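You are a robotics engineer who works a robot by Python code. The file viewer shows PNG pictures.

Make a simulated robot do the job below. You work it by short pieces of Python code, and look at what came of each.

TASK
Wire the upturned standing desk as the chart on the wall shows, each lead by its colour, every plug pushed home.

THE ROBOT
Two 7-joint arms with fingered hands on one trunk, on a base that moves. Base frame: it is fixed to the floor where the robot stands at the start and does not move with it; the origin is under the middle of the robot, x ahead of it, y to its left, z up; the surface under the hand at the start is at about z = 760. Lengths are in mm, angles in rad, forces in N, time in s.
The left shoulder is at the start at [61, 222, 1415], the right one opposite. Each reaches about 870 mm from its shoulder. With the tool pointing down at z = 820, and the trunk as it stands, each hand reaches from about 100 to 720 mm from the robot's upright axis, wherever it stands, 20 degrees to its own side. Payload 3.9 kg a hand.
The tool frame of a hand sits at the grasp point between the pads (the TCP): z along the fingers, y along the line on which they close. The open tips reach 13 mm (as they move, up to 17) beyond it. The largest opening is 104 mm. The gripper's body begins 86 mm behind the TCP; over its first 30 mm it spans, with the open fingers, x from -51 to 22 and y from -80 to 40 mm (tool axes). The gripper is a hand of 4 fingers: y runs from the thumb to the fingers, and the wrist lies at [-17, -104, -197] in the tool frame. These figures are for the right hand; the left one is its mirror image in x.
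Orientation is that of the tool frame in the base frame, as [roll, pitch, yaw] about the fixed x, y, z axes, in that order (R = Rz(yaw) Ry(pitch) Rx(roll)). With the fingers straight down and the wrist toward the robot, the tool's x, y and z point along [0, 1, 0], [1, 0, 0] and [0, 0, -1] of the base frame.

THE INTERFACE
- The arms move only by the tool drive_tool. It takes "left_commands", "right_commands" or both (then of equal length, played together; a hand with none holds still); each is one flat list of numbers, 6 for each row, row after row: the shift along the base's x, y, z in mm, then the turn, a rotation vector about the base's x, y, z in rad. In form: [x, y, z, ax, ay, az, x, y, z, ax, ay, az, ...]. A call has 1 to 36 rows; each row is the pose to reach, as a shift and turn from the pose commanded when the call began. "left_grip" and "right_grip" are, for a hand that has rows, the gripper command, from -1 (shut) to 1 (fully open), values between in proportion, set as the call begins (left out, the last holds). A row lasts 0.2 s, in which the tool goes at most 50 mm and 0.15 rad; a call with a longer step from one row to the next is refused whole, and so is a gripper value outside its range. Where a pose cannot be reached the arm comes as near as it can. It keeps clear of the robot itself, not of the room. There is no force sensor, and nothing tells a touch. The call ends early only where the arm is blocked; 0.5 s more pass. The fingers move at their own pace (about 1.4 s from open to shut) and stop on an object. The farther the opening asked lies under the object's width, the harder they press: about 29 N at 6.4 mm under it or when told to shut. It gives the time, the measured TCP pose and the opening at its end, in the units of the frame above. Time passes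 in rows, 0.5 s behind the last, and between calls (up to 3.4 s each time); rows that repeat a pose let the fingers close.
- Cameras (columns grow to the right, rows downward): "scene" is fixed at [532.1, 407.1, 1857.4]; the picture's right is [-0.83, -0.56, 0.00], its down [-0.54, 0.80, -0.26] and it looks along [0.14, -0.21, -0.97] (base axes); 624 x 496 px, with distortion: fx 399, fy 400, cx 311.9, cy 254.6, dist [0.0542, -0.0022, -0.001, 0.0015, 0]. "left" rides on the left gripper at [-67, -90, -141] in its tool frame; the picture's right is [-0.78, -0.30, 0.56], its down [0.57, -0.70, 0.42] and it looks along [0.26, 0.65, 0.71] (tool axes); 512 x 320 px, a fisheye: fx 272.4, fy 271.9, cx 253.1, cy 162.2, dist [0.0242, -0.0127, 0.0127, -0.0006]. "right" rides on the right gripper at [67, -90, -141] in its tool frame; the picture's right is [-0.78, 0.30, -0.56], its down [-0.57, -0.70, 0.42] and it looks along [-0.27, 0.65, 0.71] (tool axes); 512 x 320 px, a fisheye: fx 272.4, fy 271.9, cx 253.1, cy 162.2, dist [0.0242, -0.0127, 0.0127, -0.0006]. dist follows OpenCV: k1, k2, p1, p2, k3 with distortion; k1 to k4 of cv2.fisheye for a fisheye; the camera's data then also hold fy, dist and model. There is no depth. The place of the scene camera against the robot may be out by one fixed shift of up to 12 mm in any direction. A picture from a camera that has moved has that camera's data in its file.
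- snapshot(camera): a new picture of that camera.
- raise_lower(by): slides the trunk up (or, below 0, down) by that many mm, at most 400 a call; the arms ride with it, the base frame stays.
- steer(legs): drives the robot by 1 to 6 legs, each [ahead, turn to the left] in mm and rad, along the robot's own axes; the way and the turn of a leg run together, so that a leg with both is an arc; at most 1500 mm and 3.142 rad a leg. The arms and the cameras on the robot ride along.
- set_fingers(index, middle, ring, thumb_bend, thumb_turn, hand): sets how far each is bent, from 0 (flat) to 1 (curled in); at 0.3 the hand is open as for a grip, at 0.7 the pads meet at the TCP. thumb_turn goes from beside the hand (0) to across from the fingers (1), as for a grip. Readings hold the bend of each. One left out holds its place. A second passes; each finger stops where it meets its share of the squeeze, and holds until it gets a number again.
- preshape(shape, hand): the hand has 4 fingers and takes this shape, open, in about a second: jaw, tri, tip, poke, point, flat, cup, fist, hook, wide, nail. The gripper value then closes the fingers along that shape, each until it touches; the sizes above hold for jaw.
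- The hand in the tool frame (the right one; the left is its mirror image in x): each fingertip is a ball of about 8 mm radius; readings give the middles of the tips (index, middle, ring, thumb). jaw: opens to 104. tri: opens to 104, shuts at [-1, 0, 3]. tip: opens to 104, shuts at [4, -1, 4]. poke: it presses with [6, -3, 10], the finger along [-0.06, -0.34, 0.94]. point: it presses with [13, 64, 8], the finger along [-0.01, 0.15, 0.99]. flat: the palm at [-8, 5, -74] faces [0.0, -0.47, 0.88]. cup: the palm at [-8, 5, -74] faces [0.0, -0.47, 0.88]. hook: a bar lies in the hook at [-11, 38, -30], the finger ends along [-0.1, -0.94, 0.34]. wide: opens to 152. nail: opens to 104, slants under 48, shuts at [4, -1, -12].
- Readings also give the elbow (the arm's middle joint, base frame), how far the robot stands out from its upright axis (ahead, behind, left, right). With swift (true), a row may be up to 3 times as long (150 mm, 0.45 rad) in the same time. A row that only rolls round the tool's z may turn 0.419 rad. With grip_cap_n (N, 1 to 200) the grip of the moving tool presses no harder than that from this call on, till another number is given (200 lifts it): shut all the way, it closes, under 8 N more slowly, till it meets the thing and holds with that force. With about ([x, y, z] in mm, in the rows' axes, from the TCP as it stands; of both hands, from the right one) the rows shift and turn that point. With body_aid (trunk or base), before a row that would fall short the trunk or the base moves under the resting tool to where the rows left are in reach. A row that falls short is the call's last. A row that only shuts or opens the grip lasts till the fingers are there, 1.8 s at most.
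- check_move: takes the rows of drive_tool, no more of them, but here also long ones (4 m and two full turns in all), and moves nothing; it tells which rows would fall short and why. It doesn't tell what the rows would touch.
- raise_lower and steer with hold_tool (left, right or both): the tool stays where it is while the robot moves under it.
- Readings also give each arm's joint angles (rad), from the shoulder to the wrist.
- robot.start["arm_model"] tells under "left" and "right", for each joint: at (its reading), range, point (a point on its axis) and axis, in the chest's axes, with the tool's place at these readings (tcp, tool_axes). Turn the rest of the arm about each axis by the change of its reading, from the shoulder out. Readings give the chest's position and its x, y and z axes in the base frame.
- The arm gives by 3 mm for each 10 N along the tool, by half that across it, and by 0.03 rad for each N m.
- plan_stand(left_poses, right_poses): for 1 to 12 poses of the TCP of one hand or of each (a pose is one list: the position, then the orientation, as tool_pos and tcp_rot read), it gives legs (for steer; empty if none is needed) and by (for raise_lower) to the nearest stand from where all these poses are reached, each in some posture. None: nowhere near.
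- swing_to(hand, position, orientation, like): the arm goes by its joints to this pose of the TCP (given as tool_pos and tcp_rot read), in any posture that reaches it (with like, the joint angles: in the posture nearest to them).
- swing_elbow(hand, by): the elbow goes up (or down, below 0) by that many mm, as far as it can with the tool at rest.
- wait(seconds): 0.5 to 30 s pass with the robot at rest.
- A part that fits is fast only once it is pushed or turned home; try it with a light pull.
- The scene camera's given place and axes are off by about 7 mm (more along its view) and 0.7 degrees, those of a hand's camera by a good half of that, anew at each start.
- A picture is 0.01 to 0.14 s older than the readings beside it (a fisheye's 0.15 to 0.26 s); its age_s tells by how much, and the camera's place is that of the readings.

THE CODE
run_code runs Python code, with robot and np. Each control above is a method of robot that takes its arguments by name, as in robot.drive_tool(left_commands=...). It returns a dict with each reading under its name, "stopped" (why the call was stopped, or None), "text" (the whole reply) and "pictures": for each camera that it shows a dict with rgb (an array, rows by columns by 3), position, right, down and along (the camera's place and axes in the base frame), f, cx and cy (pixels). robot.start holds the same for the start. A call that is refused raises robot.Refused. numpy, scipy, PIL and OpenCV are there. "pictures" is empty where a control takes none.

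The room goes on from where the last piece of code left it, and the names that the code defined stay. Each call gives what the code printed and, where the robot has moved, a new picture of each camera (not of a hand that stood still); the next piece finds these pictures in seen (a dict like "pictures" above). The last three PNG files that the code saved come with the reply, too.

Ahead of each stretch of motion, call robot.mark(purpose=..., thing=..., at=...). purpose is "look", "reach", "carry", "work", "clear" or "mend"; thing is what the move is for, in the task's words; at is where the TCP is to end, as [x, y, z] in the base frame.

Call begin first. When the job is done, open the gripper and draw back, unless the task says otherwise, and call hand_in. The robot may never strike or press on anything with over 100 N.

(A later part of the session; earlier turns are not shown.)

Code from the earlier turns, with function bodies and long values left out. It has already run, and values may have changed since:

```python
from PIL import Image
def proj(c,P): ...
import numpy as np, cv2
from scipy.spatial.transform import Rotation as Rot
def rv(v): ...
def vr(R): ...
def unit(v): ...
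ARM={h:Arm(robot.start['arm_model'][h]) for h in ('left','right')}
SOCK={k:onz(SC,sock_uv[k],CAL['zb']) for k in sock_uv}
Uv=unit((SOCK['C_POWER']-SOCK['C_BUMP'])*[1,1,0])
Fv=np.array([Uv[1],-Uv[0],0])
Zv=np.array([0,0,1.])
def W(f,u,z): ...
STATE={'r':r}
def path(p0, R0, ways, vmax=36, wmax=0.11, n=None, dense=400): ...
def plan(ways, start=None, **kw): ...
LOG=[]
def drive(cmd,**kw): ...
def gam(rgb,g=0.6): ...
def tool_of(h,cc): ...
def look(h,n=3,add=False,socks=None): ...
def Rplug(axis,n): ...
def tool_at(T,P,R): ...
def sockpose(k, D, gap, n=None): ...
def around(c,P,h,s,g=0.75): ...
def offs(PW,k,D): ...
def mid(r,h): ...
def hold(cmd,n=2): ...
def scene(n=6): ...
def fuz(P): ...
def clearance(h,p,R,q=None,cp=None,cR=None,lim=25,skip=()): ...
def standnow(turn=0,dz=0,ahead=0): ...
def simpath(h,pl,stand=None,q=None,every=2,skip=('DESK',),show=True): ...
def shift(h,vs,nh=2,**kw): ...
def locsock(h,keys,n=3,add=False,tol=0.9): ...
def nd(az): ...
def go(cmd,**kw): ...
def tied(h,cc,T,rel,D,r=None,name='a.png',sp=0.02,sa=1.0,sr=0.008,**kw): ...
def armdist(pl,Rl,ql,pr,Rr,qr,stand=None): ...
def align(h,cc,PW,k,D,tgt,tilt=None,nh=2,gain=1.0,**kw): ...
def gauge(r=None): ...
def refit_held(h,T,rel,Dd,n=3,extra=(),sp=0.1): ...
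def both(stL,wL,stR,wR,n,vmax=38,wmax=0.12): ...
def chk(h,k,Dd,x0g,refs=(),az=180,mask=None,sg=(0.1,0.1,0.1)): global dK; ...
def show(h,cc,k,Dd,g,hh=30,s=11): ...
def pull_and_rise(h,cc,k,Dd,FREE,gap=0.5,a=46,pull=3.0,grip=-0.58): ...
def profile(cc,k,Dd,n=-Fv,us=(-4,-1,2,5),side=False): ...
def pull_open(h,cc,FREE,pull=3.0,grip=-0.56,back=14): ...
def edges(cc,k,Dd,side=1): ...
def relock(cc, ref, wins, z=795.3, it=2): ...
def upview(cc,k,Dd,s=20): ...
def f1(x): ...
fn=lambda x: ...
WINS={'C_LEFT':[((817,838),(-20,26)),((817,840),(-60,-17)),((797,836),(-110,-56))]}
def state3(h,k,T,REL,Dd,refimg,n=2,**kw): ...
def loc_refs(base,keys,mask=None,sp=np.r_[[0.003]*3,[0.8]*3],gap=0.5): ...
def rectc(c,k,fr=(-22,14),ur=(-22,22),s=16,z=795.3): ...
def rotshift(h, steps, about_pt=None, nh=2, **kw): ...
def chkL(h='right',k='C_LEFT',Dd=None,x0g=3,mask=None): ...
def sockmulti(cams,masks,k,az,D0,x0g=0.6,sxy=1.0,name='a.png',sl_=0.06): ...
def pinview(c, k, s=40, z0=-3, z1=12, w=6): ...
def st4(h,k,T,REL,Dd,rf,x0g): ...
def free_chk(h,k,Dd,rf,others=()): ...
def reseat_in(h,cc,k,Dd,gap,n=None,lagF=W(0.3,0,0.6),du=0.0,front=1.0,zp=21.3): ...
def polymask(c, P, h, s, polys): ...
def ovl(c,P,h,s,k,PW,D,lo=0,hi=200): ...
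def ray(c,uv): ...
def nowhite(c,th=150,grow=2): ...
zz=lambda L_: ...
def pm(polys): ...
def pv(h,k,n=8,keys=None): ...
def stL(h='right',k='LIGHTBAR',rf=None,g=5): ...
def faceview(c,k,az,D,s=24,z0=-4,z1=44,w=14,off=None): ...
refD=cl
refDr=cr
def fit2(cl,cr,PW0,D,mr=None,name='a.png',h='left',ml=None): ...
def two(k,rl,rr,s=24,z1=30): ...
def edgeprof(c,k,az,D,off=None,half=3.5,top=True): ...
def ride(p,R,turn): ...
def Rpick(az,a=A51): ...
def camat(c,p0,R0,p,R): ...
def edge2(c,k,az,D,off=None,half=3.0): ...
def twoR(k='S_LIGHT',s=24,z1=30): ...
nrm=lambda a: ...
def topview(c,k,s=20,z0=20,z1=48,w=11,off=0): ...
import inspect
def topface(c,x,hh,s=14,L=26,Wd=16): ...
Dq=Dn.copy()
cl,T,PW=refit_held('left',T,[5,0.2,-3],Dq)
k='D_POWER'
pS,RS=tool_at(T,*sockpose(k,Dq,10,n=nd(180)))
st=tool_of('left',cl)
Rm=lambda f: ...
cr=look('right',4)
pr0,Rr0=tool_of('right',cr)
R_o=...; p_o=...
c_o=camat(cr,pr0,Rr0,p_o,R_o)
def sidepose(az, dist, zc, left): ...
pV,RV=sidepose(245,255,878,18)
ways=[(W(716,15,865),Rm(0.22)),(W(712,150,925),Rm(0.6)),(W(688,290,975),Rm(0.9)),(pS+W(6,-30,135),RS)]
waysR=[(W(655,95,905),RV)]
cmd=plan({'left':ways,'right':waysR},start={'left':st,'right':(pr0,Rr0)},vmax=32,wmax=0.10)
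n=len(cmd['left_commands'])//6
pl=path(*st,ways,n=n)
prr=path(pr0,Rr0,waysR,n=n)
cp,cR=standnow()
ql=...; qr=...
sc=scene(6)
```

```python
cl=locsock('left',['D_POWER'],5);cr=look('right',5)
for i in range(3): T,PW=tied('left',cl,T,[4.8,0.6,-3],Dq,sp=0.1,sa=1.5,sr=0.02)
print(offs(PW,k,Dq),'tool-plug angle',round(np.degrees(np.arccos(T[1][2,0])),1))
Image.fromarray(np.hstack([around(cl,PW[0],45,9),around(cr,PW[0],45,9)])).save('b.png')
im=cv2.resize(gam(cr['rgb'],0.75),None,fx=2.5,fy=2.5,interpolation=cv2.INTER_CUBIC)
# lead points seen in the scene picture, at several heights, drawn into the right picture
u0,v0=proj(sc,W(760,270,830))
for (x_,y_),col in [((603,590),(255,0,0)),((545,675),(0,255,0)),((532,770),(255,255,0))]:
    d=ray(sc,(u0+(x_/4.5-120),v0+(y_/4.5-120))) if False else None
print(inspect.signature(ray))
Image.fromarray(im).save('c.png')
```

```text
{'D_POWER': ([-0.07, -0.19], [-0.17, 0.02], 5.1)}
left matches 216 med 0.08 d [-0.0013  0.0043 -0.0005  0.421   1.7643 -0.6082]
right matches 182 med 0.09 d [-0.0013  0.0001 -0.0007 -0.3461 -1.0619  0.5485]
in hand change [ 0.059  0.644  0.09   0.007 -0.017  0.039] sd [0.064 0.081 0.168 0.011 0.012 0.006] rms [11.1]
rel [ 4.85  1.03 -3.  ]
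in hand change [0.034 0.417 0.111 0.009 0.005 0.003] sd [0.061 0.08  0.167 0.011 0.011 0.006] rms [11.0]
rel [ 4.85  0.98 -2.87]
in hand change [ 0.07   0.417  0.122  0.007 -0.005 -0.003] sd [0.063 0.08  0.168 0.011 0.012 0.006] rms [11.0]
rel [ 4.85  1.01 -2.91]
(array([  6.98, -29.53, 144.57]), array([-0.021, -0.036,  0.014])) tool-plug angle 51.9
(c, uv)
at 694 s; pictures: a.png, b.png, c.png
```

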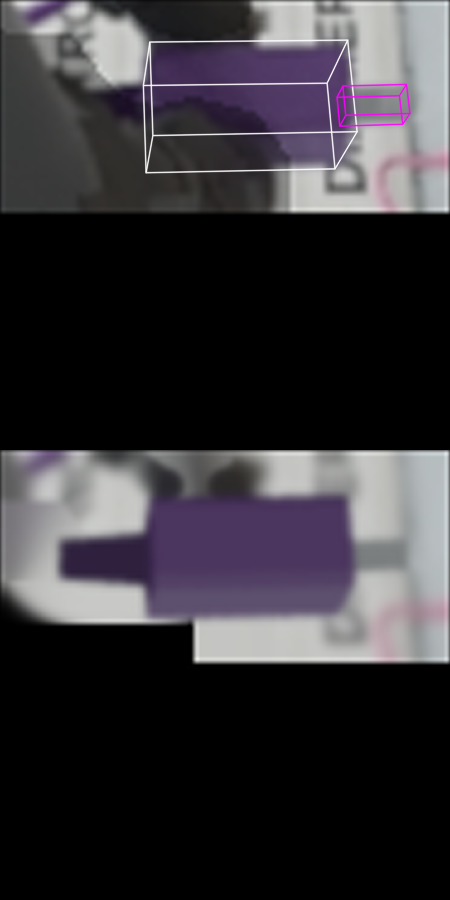

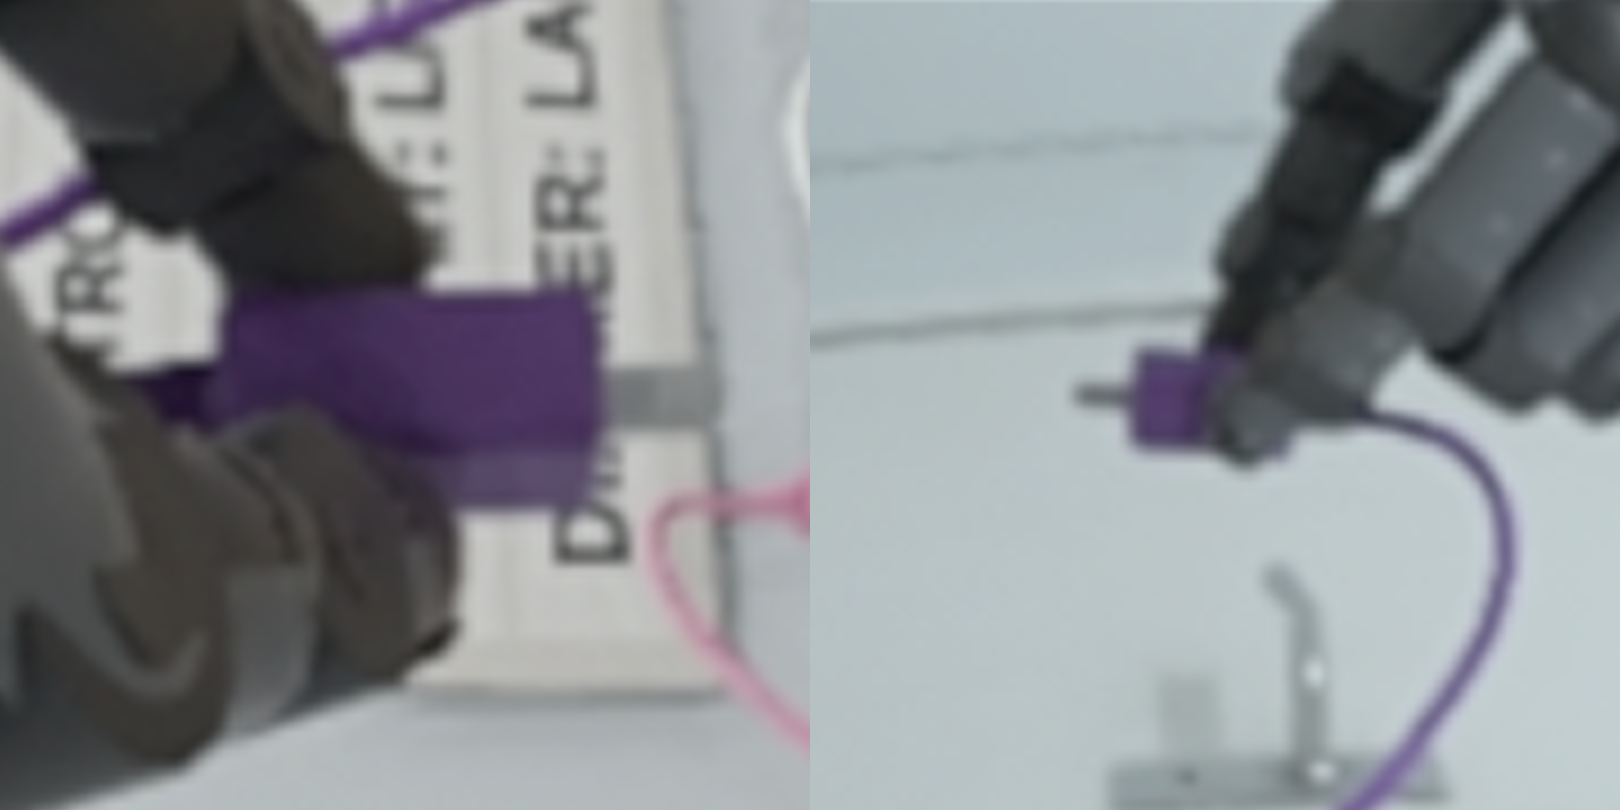

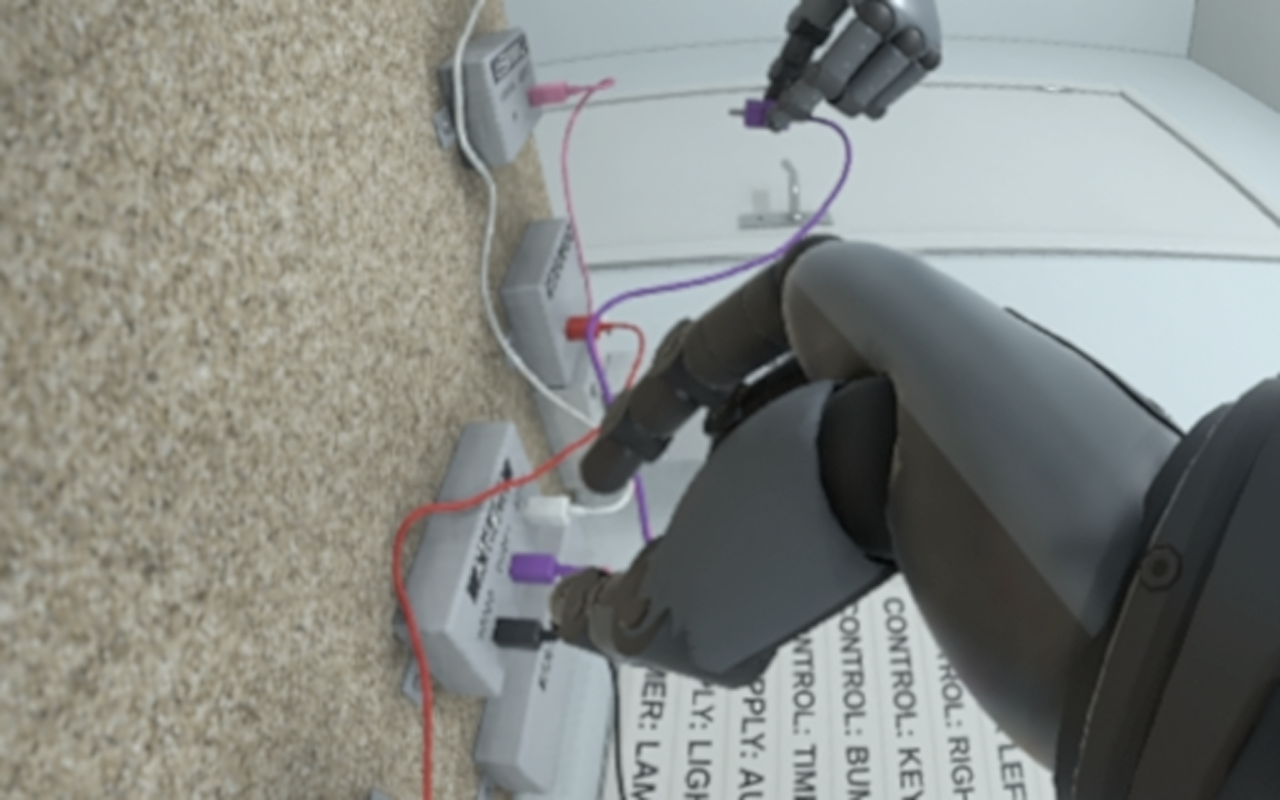

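```python
PW2=fit2(cl,cr,PW,Dq,name=None);print(offs(PW2,k,Dq))
st=tool_of('left',cl);pr0,Rr0=tool_of('right',cr)
pS,RS=tool_at(T,*sockpose(k,Dq,10,n=nd(180)))
pV,RV=sidepose(245,275,878,14);c=camat(cr,pr0,Rr0,pV,RV);print(np.round(fuz(pV)),np.round(fuz(c['position'])),np.round(proj(c,SOCK[k])))
ways=[(pS+W(1,-5,50),RS),(pS,RS)];waysR=[(pV,RV)]
cmd=hold(plan({'left':ways,'right':waysR},start={'left':st,'right':(pr0,Rr0)},vmax=24),1)
n=len(cmd['left_commands'])//6-1
pl=path(*st,ways,n=n);prr=path(pr0,Rr0,waysR,n=n)
cp,cR=standnow();ql=np.array(STATE['r']['left_joint angles']);qr=np.array(STATE['r']['right_joint angles'])
for i in range(n):
    ql,e=ARM['left'].ik(cR.T@(pl[i][0]-cp),cR.T@pl[i][1],ql,it=10,null=0.02);qr,e2=ARM['right'].ik(cR.T@(prr[i][0]-cp),cR.T@prr[i][1],qr,it=10,null=0.02)
    if i%2==0 or i==n-1: print(i,np.round(fuz(pl[i][0])),np.round(fuz(prr[i][0])),np.round(qr,2),round(e2),armdist(*pl[i],ql,*prr[i],qr),clearance('right',*prr[i],qr,cp,cR),clearance('left',*pl[i],ql,cp,cR))
print(robot.check_move(**cmd)['text'][:100])
```

```text
change [ 0.36  -0.137  0.448  0.021 -0.109 -0.041] sd [0.062 0.057 0.095 0.009 0.007 0.004] rms [11.8, 11.1]
(array([  4.14, -28.43, 144.38]), array([-0.129,  0.008,  0.036]))
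[665. 291. 840.] [531. 179. 878.] [221.  99.]
0 [651. 401. 967.] [656. 105. 905.] [ 0.47  0.85 -1.13  2.28 -0.13 -0.81  0.16] 0 (215, 'idx3', 'idx3') {} {}
2 [649. 410. 940.] [658. 144. 891.] [ 0.52  0.72 -1.17  2.16 -0.14 -0.83  0.15] 0 (183, 'idx3', 'idx3') {} {}
4 [646. 418. 912.] [660. 185. 877.] [ 0.57  0.58 -1.2   2.02 -0.16 -0.82  0.14] 0 (147, 'idx3', 'idx3') {} {}
6 [645. 423. 884.] [662. 226. 862.] [ 0.61  0.45 -1.23  1.87 -0.17 -0.8   0.15] 0 (109, 'idx3', 'idx3') {} {}
8 [644. 426. 855.] [664. 267. 848.] [ 0.65  0.32 -1.24  1.7  -0.18 -0.76  0.16] 0 (71, 'idx3', 'idx3') {} {'Q_D_LAMP': ('th2', 17)}
10 [644. 427. 838.] [665. 291. 840.] [ 0.68  0.25 -1.25  1.6  -0.19 -0.73  0.17] 0 (49, 'idx3', 'idx3') {} {'P_D_LAMP': ('th1', 15), 'Q_D_LAMP': ('th2', 12)}
every row is in reach
left fingertips at the last pose, as now bent (base frame): [[531.0, 551.0, 83
at 694 s; pictures: scene
```

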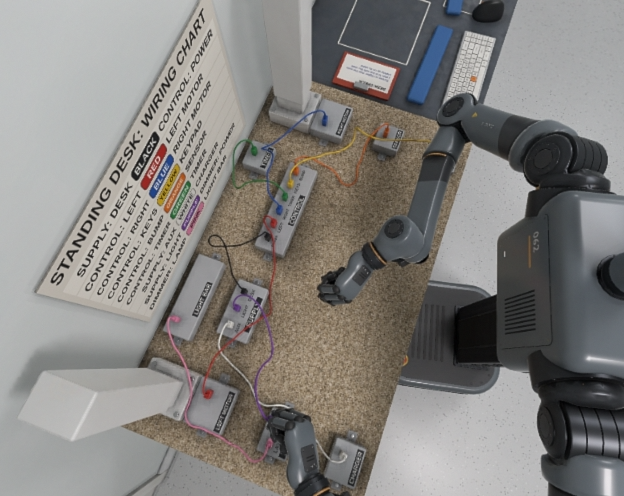

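```python
cr=look('right',12);cl=locsock('left',['D_POWER'],8)
def vplane(c,P0,s=16,h=26,w=20):
    d=np.array(c['position'])-P0;d[2]=0;d=unit(d);l=np.cross(Zv,d)
    zz=np.arange(h,-h,-1/s);ll=np.arange(-w,w,1/s);P=P0+l*ll[None,:,None]+Zv*zz[:,None,None];uv=proj(c,P).astype(np.float32)
    im=cv2.remap(gam(c['rgb'],0.75),uv[...,0],uv[...,1],cv2.INTER_CUBIC).copy()
    for v in (-10,0,10): 
        for y in range(0,im.shape[0],16): cv2.line(im,(int((w+v)*s),y),(int((w+v)*s),y+4),(255,255,0),1)
    return im
Image.fromarray(np.hstack([vplane(cl,PW[0]),vplane(cr,PW[0])])).save('b.png')
PW2=fit2(cl,cr,PW2,Dq,name='a.png');print(offs(PW2,k,Dq))
```

```text
right matches 180 med 0.09 d [-0.0013  0.0002 -0.0007 -0.3634 -1.0848  0.5483]
{'D_POWER': ([-0.07, -0.18], [-0.17, 0.02], 5.0)}
left matches 215 med 0.07 d [-0.0013  0.0043 -0.0005  0.4348  1.7701 -0.6159]
change [ 0.023  0.031 -0.048  0.004 -0.001 -0.002] sd [0.062 0.056 0.091 0.01  0.007 0.004] rms [11.6, 10.8]
(array([  4.15, -28.42, 144.36]), array([-0.13,  0.01,  0.04]))
at 694 s; pictures: b.png, a.png
```

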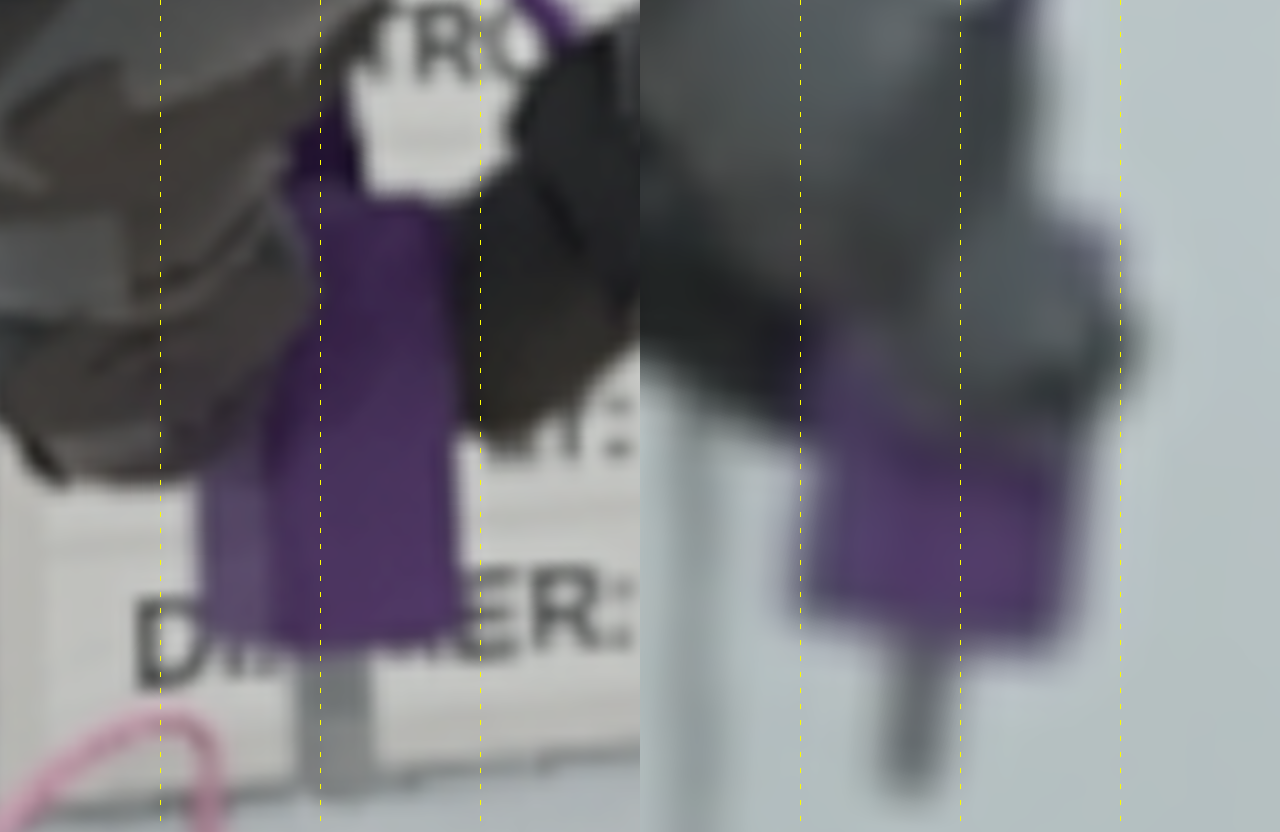

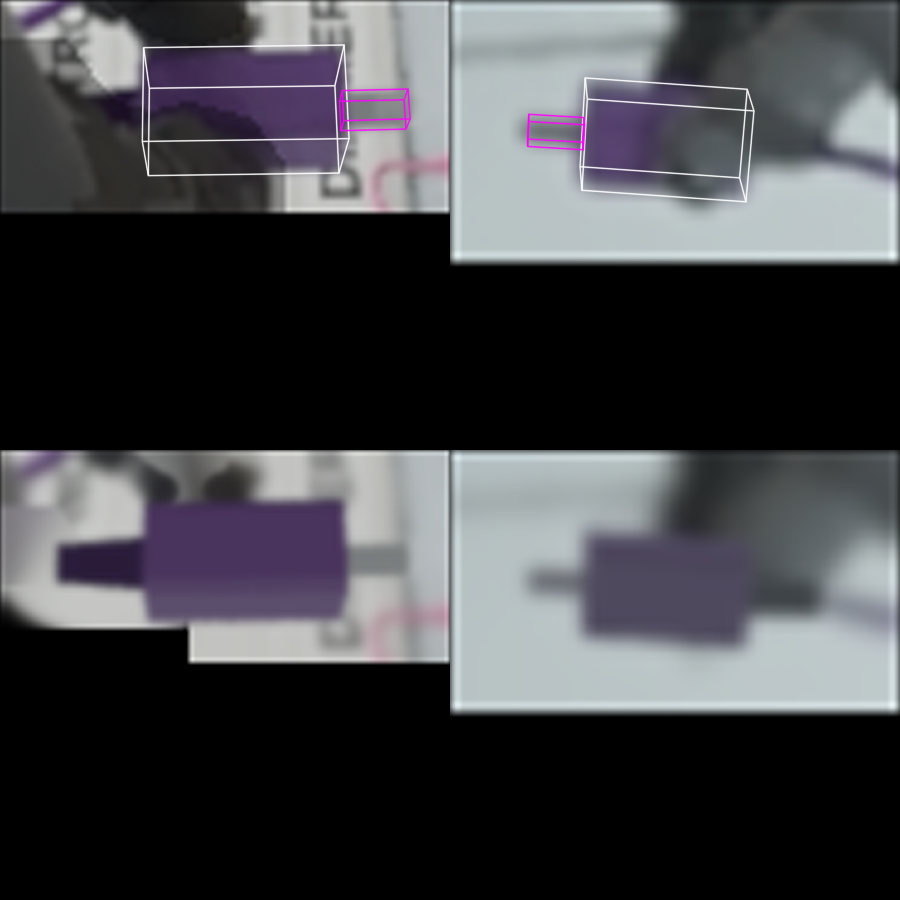

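```python
st=tool_of('left',cl);pr0,Rr0=tool_of('right',cr)
T=(st[1].T@(PW2[0]-st[0]),st[1].T@PW2[1]);m=mid(STATE['r'],'left');print('rel',np.round(T[1].T@(T[0]-m),2),np.degrees(np.arccos(T[1][2,0])))
def tilted(k,D,gap,az,tF):
    ax=unit(tF*Fv-Zv);n_=nd(az);n_=unit(n_-ax*(n_@ax));tip=SOCK[k]+Zv*gap
    return tip-ax*(D[3]+D[0]/2),Rplug(ax,n_)
for az in (175,178,181):
  for tF in (0,-0.04,-0.07):
    p,R=tool_at(T,*tilted(k,Dq,-9,az,tF));c=camat(cl,*st,p,R);print(az,tF,np.round(fuz(c['position'])),clearance('left',p,R,lim=25))
```

```text
rel [ 4.88  1.05 -3.09] 58.248585831447784
175 0 [483. 502. 813.] {'DIMMER': ('th1', 8), 'CHARGERBOX': ('cam', -6), 'P_D_LAMP': ('th2', 5), 'Q_D_LAMP': ('th2', 11)}
175 -0.04 [484. 502. 819.] {'DIMMER': ('th1', 8), 'CHARGERBOX': ('cam', 1), 'P_D_LAMP': ('th2', 4), 'Q_D_LAMP': ('th2', 10)}
175 -0.07 [485. 502. 824.] {'DIMMER': ('th1', 8), 'CHARGERBOX': ('cam', 6), 'P_D_LAMP': ('th2', 3), 'Q_D_LAMP': ('th2', 9)}
178 0 [479. 493. 813.] {'DIMMER': ('th1', 8), 'CHARGERBOX': ('cam', -7), 'P_D_LAMP': ('th2', 7), 'Q_D_LAMP': ('th2', 13)}
178 -0.04 [481. 493. 819.] {'DIMMER': ('th1', 8), 'CHARGERBOX': ('cam', 0), 'P_D_LAMP': ('th2', 6), 'Q_D_LAMP': ('th2', 12)}
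178 -0.07 [482. 493. 824.] {'DIMMER': ('th1', 8), 'CHARGERBOX': ('cam', 5), 'P_D_LAMP': ('th2', 5), 'Q_D_LAMP': ('th2', 11)}
181 0 [476. 484. 813.] {'DIMMER': ('th1', 8), 'CHARGERBOX': ('cam', -7), 'P_CHARGER': ('cam', 17), 'Q_CHARGER': ('cam', 21), 'P_D_LAMP': ('th2', 9), 'Q_D_LAMP': ('th2', 14)}
181 -0.04 [477. 484. 819.] {'DIMMER': ('th1', 8), 'CHARGERBOX': ('cam', 0), 'P_CHARGER': ('cam', 17), 'Q_CHARGER': ('cam', 21), 'P_D_LAMP': ('th2', 8), 'Q_D_LAMP': ('th2', 13)}
181 -0.07 [478. 484. 824.] {'DIMMER': ('th1', 9), 'CHARGERBOX': ('cam', 5), 'P_CHARGER': ('cam', 17), 'Q_CHARGER': ('cam', 21), 'P_D_LAMP': ('th2', 7), 'Q_D_LAMP': ('th2', 13)}
at 694 s; pictures: none, as the robot has not moved
```

```python
cp,cR=standnow()
for az in (205,215,220,225,230,240):
    p,R=tool_at(T,*tilted(k,Dq,-9,az,0));c=camat(cl,*st,p,R)
    q=np.array(STATE['r']['left_joint angles'])
    for pp,RR in path(*st,[(p,R)]): q,e=ARM['left'].ik(cR.T@(pp-cp),cR.T@RR,q,it=12,null=0.02)
    wr=p+R@np.array([17,-104,-197.])
    print(az,'cam',np.round(fuz(c['position'])),'wrist',np.round(fuz(wr)),np.round(q,2),round(e),np.round(fuz(cp+cR@ARM['left'].fk(q,True)[2][3])),clearance('left',p,R,q,cp,cR,lim=30))
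print([j['range'] for j in robot.start['arm_model']['left']['joints']] if 'joints' in robot.start['arm_model']['left'] else robot.start['arm_model']['left'].keys())
Image.fromarray(around(sc,W(520,400,810),60,9)).save('a.png')
```

```text
205 cam [468. 410. 813.] wrist [438. 444. 904.] [-0.3   0.79 -0.21  1.74 -0.63  0.23  0.32] 0 [104. 394. 969.] {'DIMMER': ('th1', 8), 'CHARGERBOX': ('cam', -7), 'DESK': ('cam', 30), 'P_CHARGER': ('cam', -5), 'Q_CHARGER': ('j6', -1), 'P_D_LAMP': ('th1', 16), 'Q_D_LAMP': ('th1', 21)}
215 cam [474. 379. 813.] wrist [439. 408. 904.] [-0.32  0.7  -0.21  1.8  -0.74  0.02  0.38] 0 [100. 371. 952.] {'DIMMER': ('th1', 8), 'CHARGERBOX': ('j6', 1), 'DESK': ('cam', 30), 'P_CHARGER': ('j6', 10), 'Q_CHARGER': ('wrist', 8), 'P_D_LAMP': ('th1', 18), 'Q_D_LAMP': ('th1', 23)}
220 cam [479. 364. 813.] wrist [441. 389. 904.] [-0.32  0.66 -0.22  1.82 -0.8  -0.08  0.42] 0 [101. 362. 945.] {'DIMMER': ('th1', 8), 'CHARGERBOX': ('j6', 5), 'DESK': ('cam', 30), 'P_CHARGER': ('j6', 18), 'Q_CHARGER': ('wrist', 15), 'P_D_LAMP': ('th1', 20), 'Q_D_LAMP': ('th1', 24)}
225 cam [485. 350. 813.] wrist [446. 372. 904.] [-0.31  0.64 -0.25  1.83 -0.88 -0.2   0.5 ] 0 [104. 358. 941.] {'DIMMER': ('th1', 8), 'CHARGERBOX': ('j6', 12), 'DESK': ('cam', 30), 'P_CHARGER': ('j6', 27), 'Q_CHARGER': ('wrist', 25), 'P_D_LAMP': ('th1', 21), 'Q_D_LAMP': ('th1', 26)}
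230 cam [493. 336. 813.] wrist [451. 354. 904.] [-0.28  0.66 -0.3   1.84 -0.94 -0.34  0.59] 0 [110. 363. 942.] {'DIMMER': ('th1', 8), 'CHARGERBOX': ('j6', 21), 'DESK': ('cam', 30), 'P_D_LAMP': ('th1', 22), 'Q_D_LAMP': ('th1', 27)}
240 cam [511. 311. 813.] wrist [467. 321. 904.] [-0.18  0.75 -0.47  1.85 -0.93 -0.66  0.71] 0 [133. 387. 951.] {'DIMMER': ('th1', 8), 'DESK': ('cam', 30), 'P_D_LAMP': ('th1', 25), 'Q_D_LAMP': ('th1', 29)}
dict_keys(['at', 'range', 'point', 'axis', 'slides', 'tcp', 'tool_axes'])
at 694 s; pictures: a.png
```

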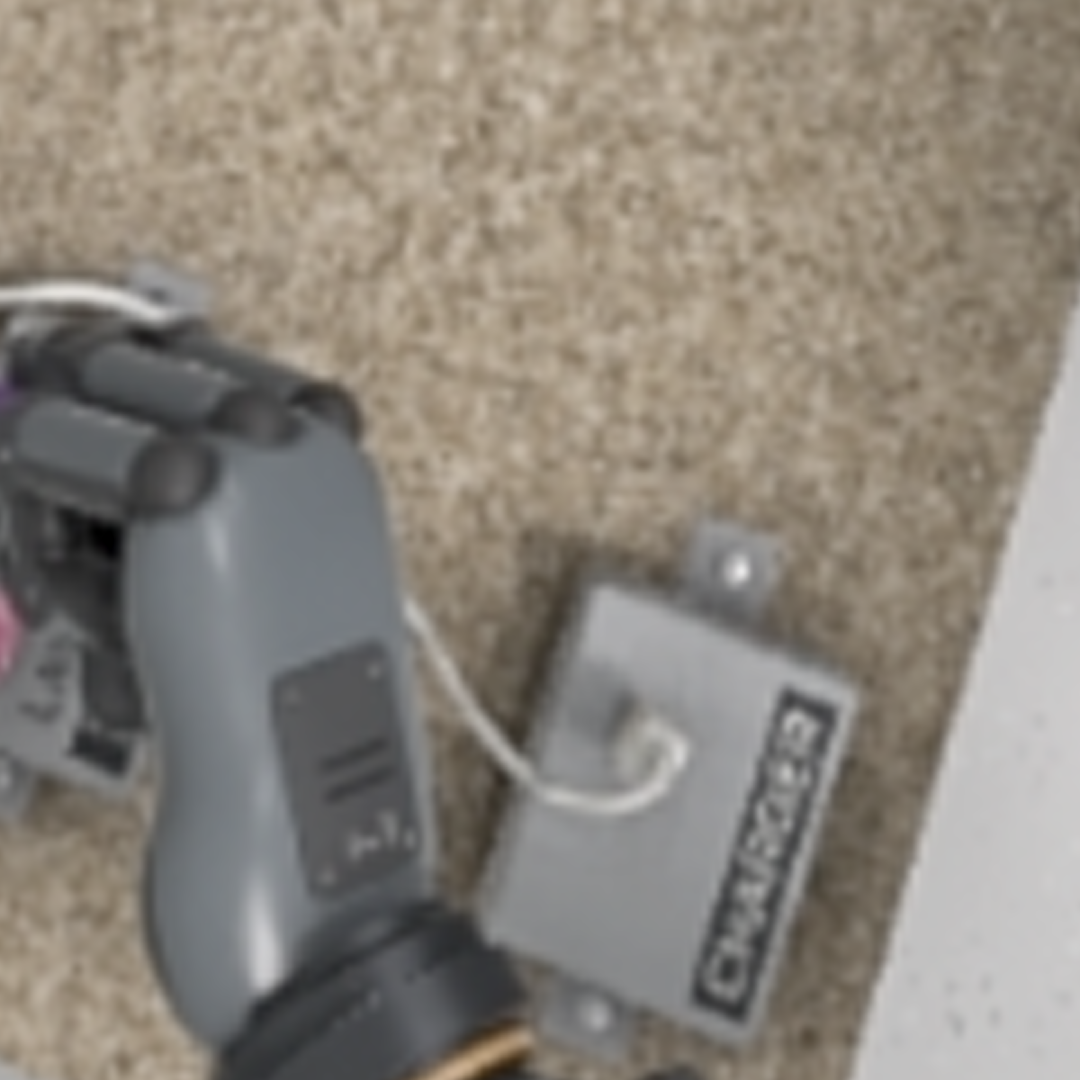

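```python
pS,RS=tool_at(T,*tilted(k,Dq,10,181,-0.095))
print(np.round(fuz(pS),1),np.round(fuz(vr(RS@st[1].T)),3))
pV,RV=sidepose(247,280,878,14)
ways=[(pS+W(1,-5,50),RS),(pS,RS)];waysR=[(pV,RV)]
cmd=hold(plan({'left':ways,'right':waysR},start={'left':st,'right':(pr0,Rr0)},vmax=24),1)
robot.mark(purpose='carry',thing='purple lead plug to the dimmer POWER socket',at=[float(v) for v in pS])
r=go(cmd)
STATE['cmd']=(pS,RS)
```

```text
[646.6 427.6 838.4] [-0.003 -0.036  0.058]
t 696.2 stopped None chest [189.8, 22.8, 1169.1] base [184.9, 24.5, 0.472]
left [529.3, 561.7, 838.3] [644.  425.3] [2.698, -0.847, 0.812] open 6.8 q [-0.112, 1.11, -0.332, 1.564, -0.503, 0.693, 0.401] elbow [36.8, 483.8, 1031.2] tips [-7.2, 8.0, 3.6] [-0.1, -15.3, 2.4]
right [584.8, 432.1, 837.2] [668.3 286.4] [2.881, 0.764, -2.957] open 21.4 q [0.695, 0.288, -1.257, 1.623, -0.141, -0.696, 0.147] elbow [548.6, -81.0, 959.5] tips [8.3, 18.8, 4.3] [-0.8, -21.7, 3.4]
at 696 s; pictures: scene, right, left
```

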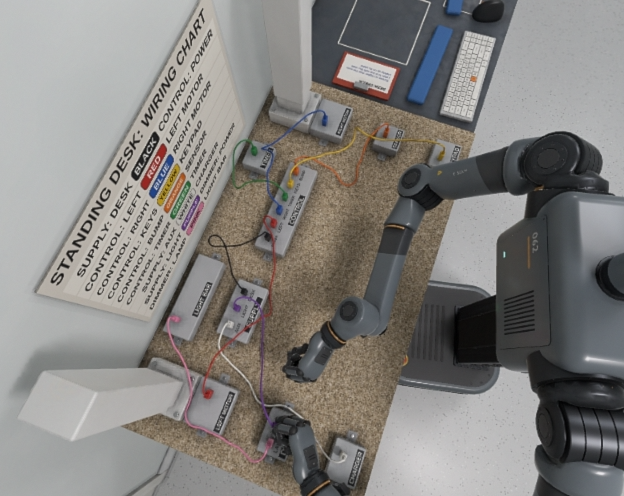

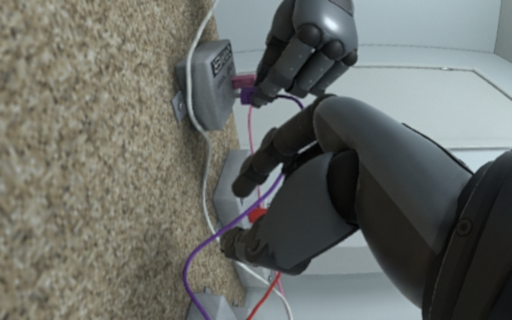

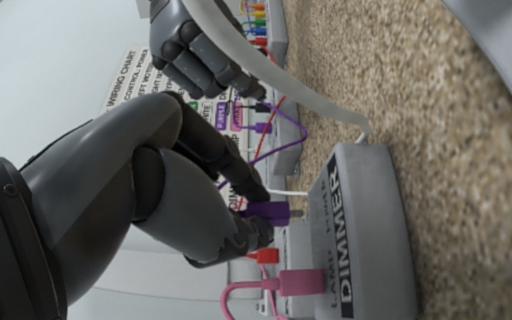

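```python
print(WINS[k])
cl=locsock('left',[k],8,tol=1.5);cr=locsock('right',[k],8,tol=1.5)
print(np.round(fuz(cl['position']),1),np.round(fuz(cr['position']),1))
Image.fromarray(np.hstack([pinview(cl,k,s=18,z0=-6,z1=40,w=16),pinview(cr,k,s=18,z0=-6,z1=40,w=16)])).save('b.png')
Image.fromarray(np.hstack([around(cl,SOCK[k],45,9),around(cr,SOCK[k],45,9)])).save('c.png')
```

```text
[((600, 619), (465, 497)), ((600, 619), (410, 440)), ((621, 636), (455, 492))]
{'D_POWER': ([-0.27, -0.4], [-0.45, 0.52], 2.0)}
left matches 43 med 0.14 d [-0.0024  0.0031 -0.0011 -2.222   0.9901 -0.8087]
{'D_POWER': ([-0.48, 0.0], [-1.68, -0.75], 2.0)}
right matches 101 med 0.1 d [-0.0011  0.0003 -0.0006 -0.2047  0.3223 -0.0909]
[477.5 483.8 848.3] [538.5 169.2 876.5]
at 696 s; pictures: b.png, c.png
```

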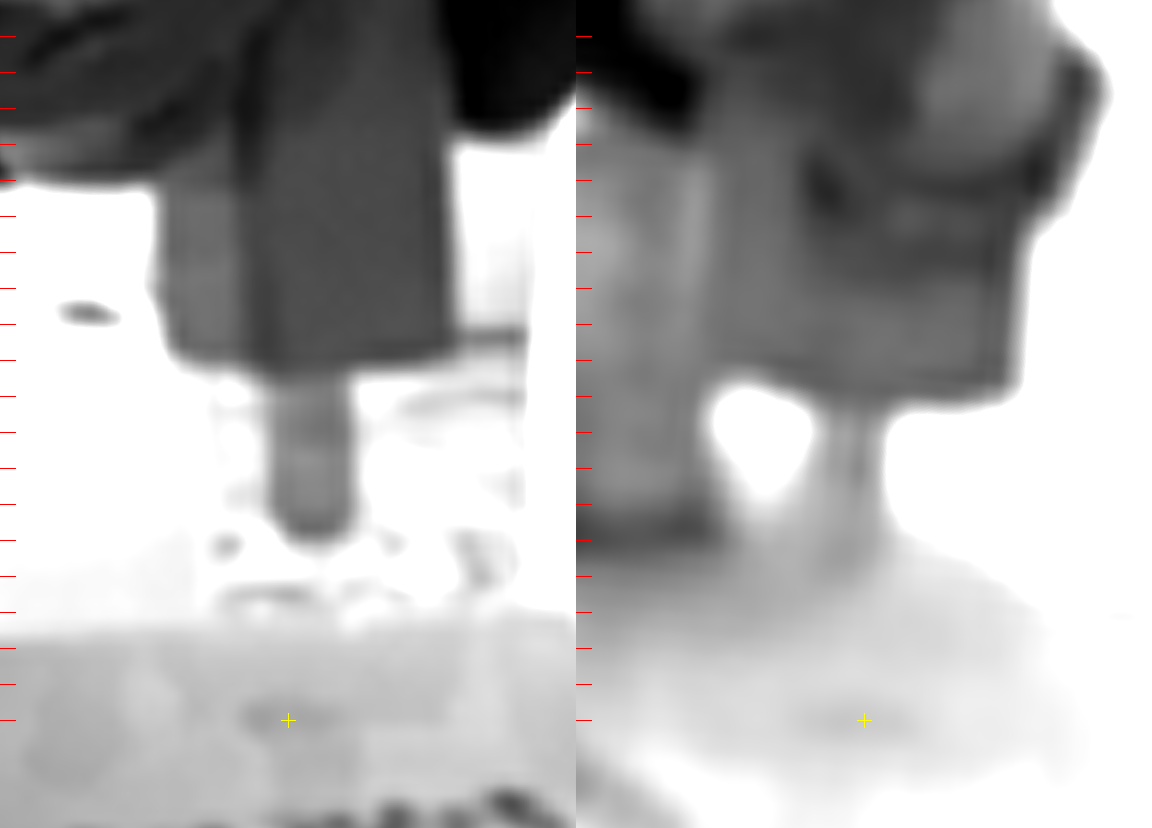

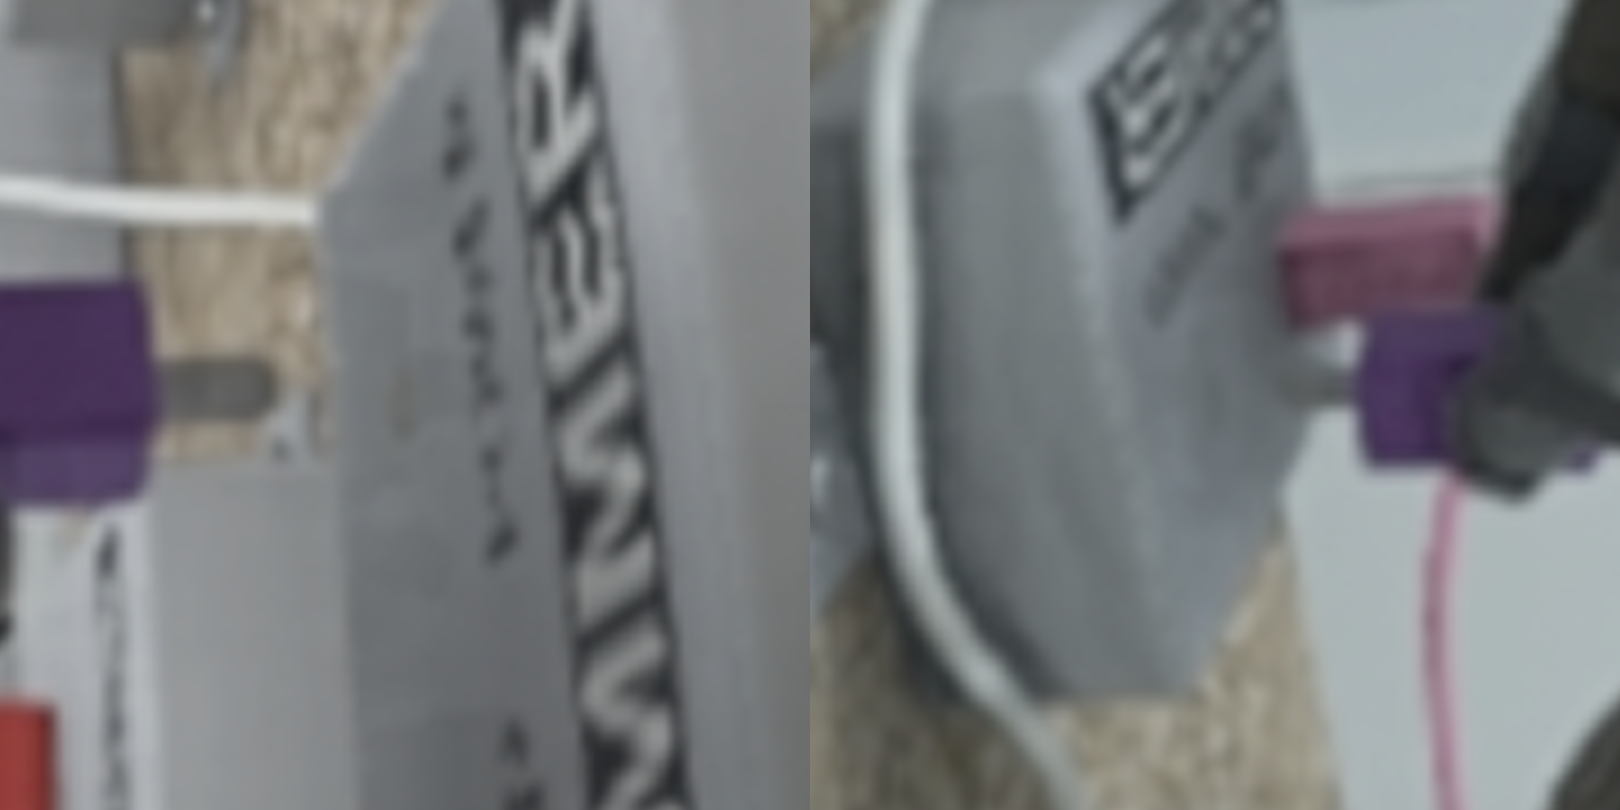

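```python
cl2=relock(cl,refD,WINS[k]);cr2=relock(cr,refDr,WINS[k][:2])
print('socket px change',np.round(proj(cl2,SOCK[k])-proj(cl,SOCK[k]),2),np.round(proj(cr2,SOCK[k])-proj(cr,SOCK[k]),2))
Dq2=Dq.copy();Dq2[3]=10
pT,RT=tool_of('left',cl);PW=(pT+RT@T[0],RT@T[1]);print(offs(PW,k,Dq2))
for i in range(2): PW=fit2(cl,cr,PW,Dq2,name='a.png');print(offs(PW,k,Dq2))
def stretch(c,k,s=30,z0=-4,z1=4,w=10):
    d=np.array(c['position'])-SOCK[k];d[2]=0;d=unit(d);l=np.cross(Zv,d)
    zz=np.arange(z1,z0,-1/s);ll=np.arange(-w,w,1/s);P=SOCK[k]+l*ll[None,:,None]+Zv*zz[:,None,None];uv=proj(c,P).astype(np.float32)
    im=cv2.remap(c['rgb'].astype(np.float32),uv[...,0],uv[...,1],cv2.INTER_CUBIC).mean(2);lo,hi=np.percentile(im,0.5),np.percentile(im,85)
    im=np.clip((im-lo)/(hi-lo)*255,0,255).astype(np.uint8);im=np.dstack([im]*3).copy();cv2.drawMarker(im,(int(w*s),int(z1*s)),(255,255,0),cv2.MARKER_CROSS,14,1);return im
Image.fromarray(np.vstack([np.hstack([stretch(cl,k),stretch(cr,k)]),np.hstack([stretch(cl2,k),stretch(cr2,k)])])).save('b.png')
pT,RT=tool_of('left',cl);print('lag',np.round(fuz(pT-STATE['cmd'][0]),2),gauge())
```

```text
win 0.45 0.02 0.98
  win 0.22 -0.18 0.95
  win 0.48 0.12 0.94
  win 1.15 0.25 0.74
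  win -0.15 0.18 0.8
socket px change [-0.19  0.03] [-0.13 -0.  ]
(array([-1.92, -0.66, 10.12]), array([-0.091,  0.005, -0.016]))
change [-0.167 -0.056 -0.557 -0.012 -0.005  0.021] sd [0.059 0.05  0.101 0.01  0.007 0.004] rms [7.0, 14.2]
(array([-1.45, -1.08, 10.25]), array([-0.095, -0.016, -0.028]))
change [ 0.011  0.048 -0.1   -0.007 -0.002 -0.   ] sd [0.057 0.051 0.098 0.01  0.006 0.004] rms [7.0, 14.1]
(array([-1.4 , -1.12, 10.23]), array([-0.097, -0.015, -0.035]))
lag [-1.96 -0.83  1.11] [-1.  5.]
at 696 s; pictures: a.png, b.png
```

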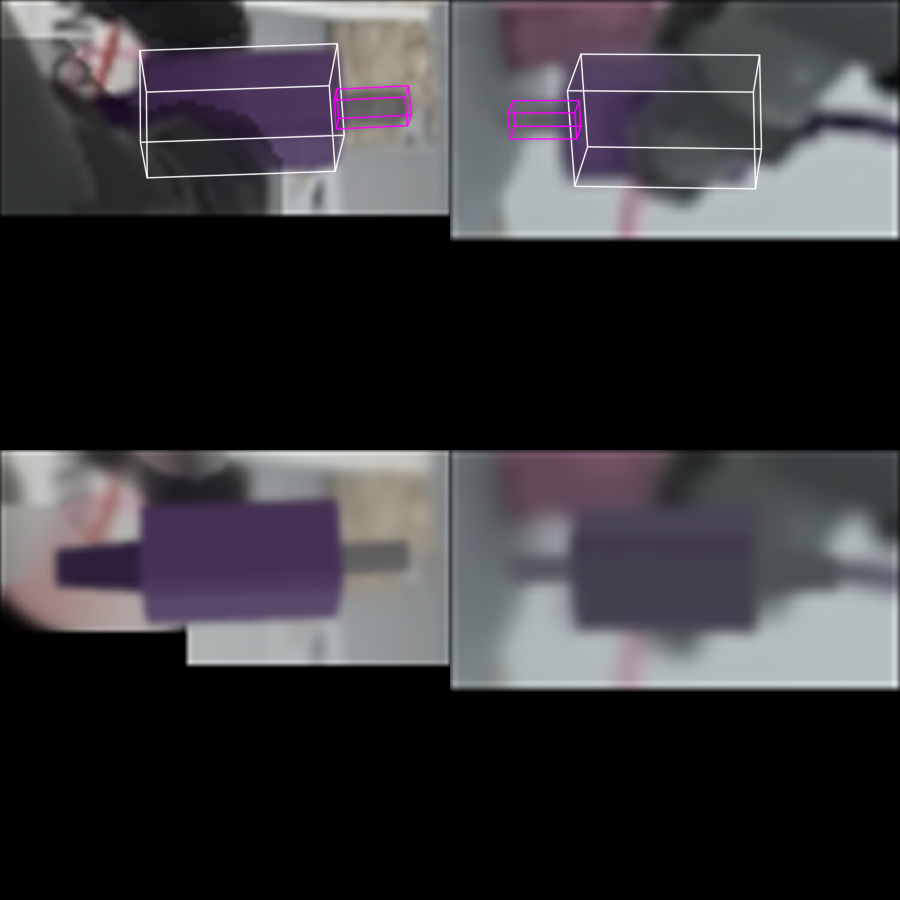

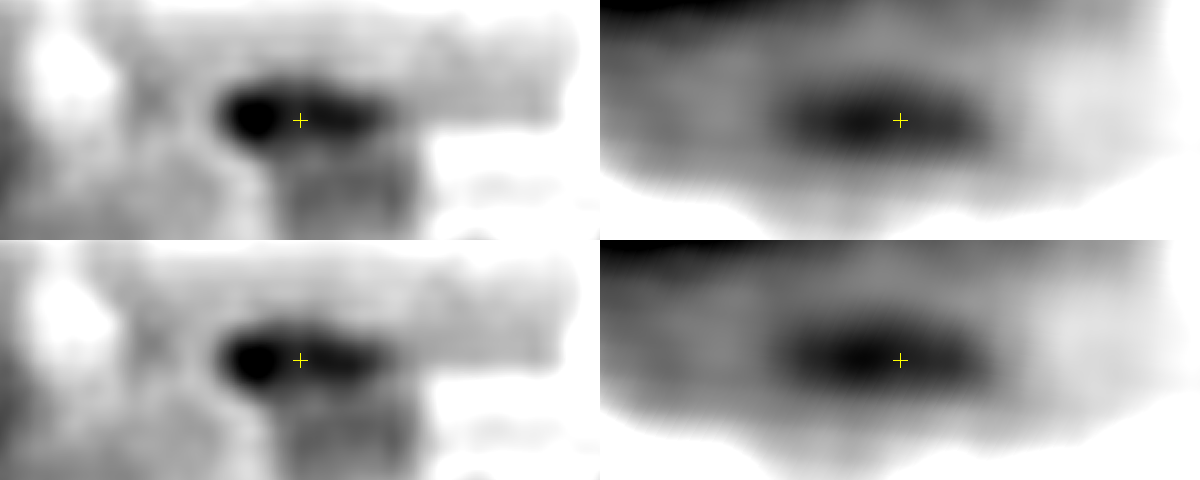

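```python
refP,refPr=cl,cr
robot.mark(purpose='work',thing='purple lead plug into the dimmer POWER socket',at=[float(v) for v in pS-Zv*20])
align('left',cl,PW,k,Dq2,(-0.3,0.1,2.6),tilt=(-0.012,-0.012,0))
cl,cr=two(k,refP,refPr)
pT,RT=tool_of('left',cl)
```

```text
move [ 0.69  0.81 -7.65] turn [ 0.012 -0.012  0.   ]
t 697.1 stopped None chest [189.9, 22.5, 1169.1] base [184.9, 24.5, 0.472]
left [532.3, 561.7, 830.2] [647.  424.6] [2.693, -0.854, 0.819] open 6.8 q [-0.103, 1.086, -0.342, 1.541, -0.506, 0.698, 0.377] elbow [38.7, 480.3, 1020.8] tips [-7.2, 8.0, 3.6] [-0.1, -15.3, 2.4]
left matches 40 med 0.14 d [ 0.0009  0.0023  0.0014  1.3486  2.6203 -1.6178]
  win -0.15 -0.15 0.99
  win -0.12 -0.18 0.93
  win 0.12 -0.22 0.96
right matches 102 med 0.1 d [-0.0001  0.0006  0.0002 -0.7045 -0.2453  0.2856]
  win -0.82 -0.55 0.94
  win -0.38 -0.55 0.92
lag [-1.15 -0.98 -1.93] [0. 2.]
index [ -0.3 -10.8  28.2] thumb [-2.7 13.5 27.7]
at 697 s; pictures: scene, left, b.png
```

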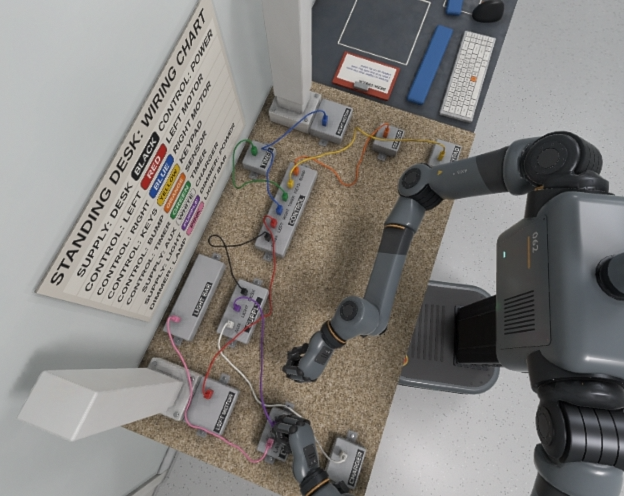

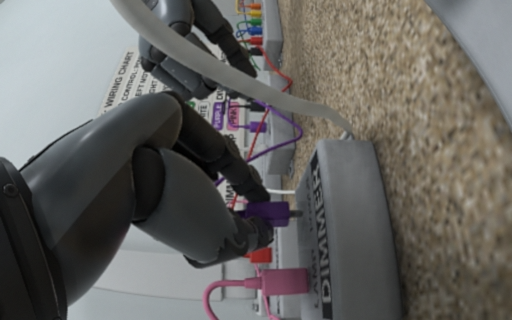

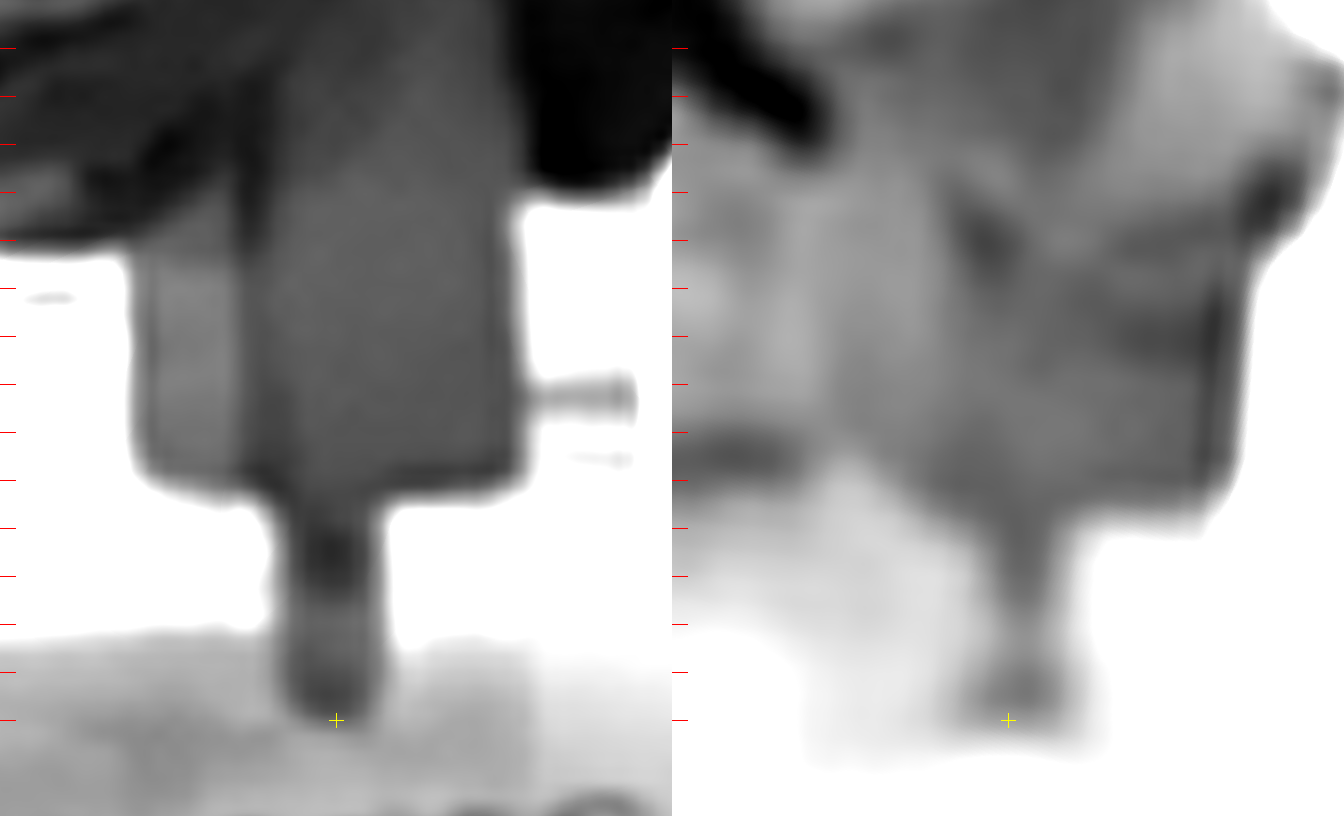

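```python
shift('left',[W(-0.8,0.1,-2),W(-1.6,0.3,-4.5)],nh=1)
cl,cr=two(k,refP,refPr)
```

```text
t 698.2 stopped None chest [188.9, 21.0, 1168.5] base [184.9, 24.5, 0.472]
left [530.7, 561.1, 829.0] [645.3 424.4] [2.695, -0.856, 0.815] open 6.0 q [-0.103, 1.08, -0.344, 1.536, -0.506, 0.7, 0.37] elbow [43.2, 479.5, 1021.6] tips [-7.2, 8.0, 3.6] [0.6, -14.0, 2.6]
left matches 42 med 0.12 d [-0.0001  0.0017  0.0011  1.3317  2.3529 -1.1923]
  win 0.02 -0.15 0.97
  win 0.12 0.02 0.89
  win 0.22 -0.15 0.95
right matches 101 med 0.1 d [-0.0005  0.0007 -0.0001 -0.7553 -0.4013  0.1951]
  win -0.78 -0.58 0.94
  win -0.42 -0.55 0.92
lag [-0.67 -1.74  0.5 ] [-1. -1.]
index [ -1.5 -11.3  26.1] thumb [-3.  12.  26.4]
at 698 s; pictures: scene, b.png
```

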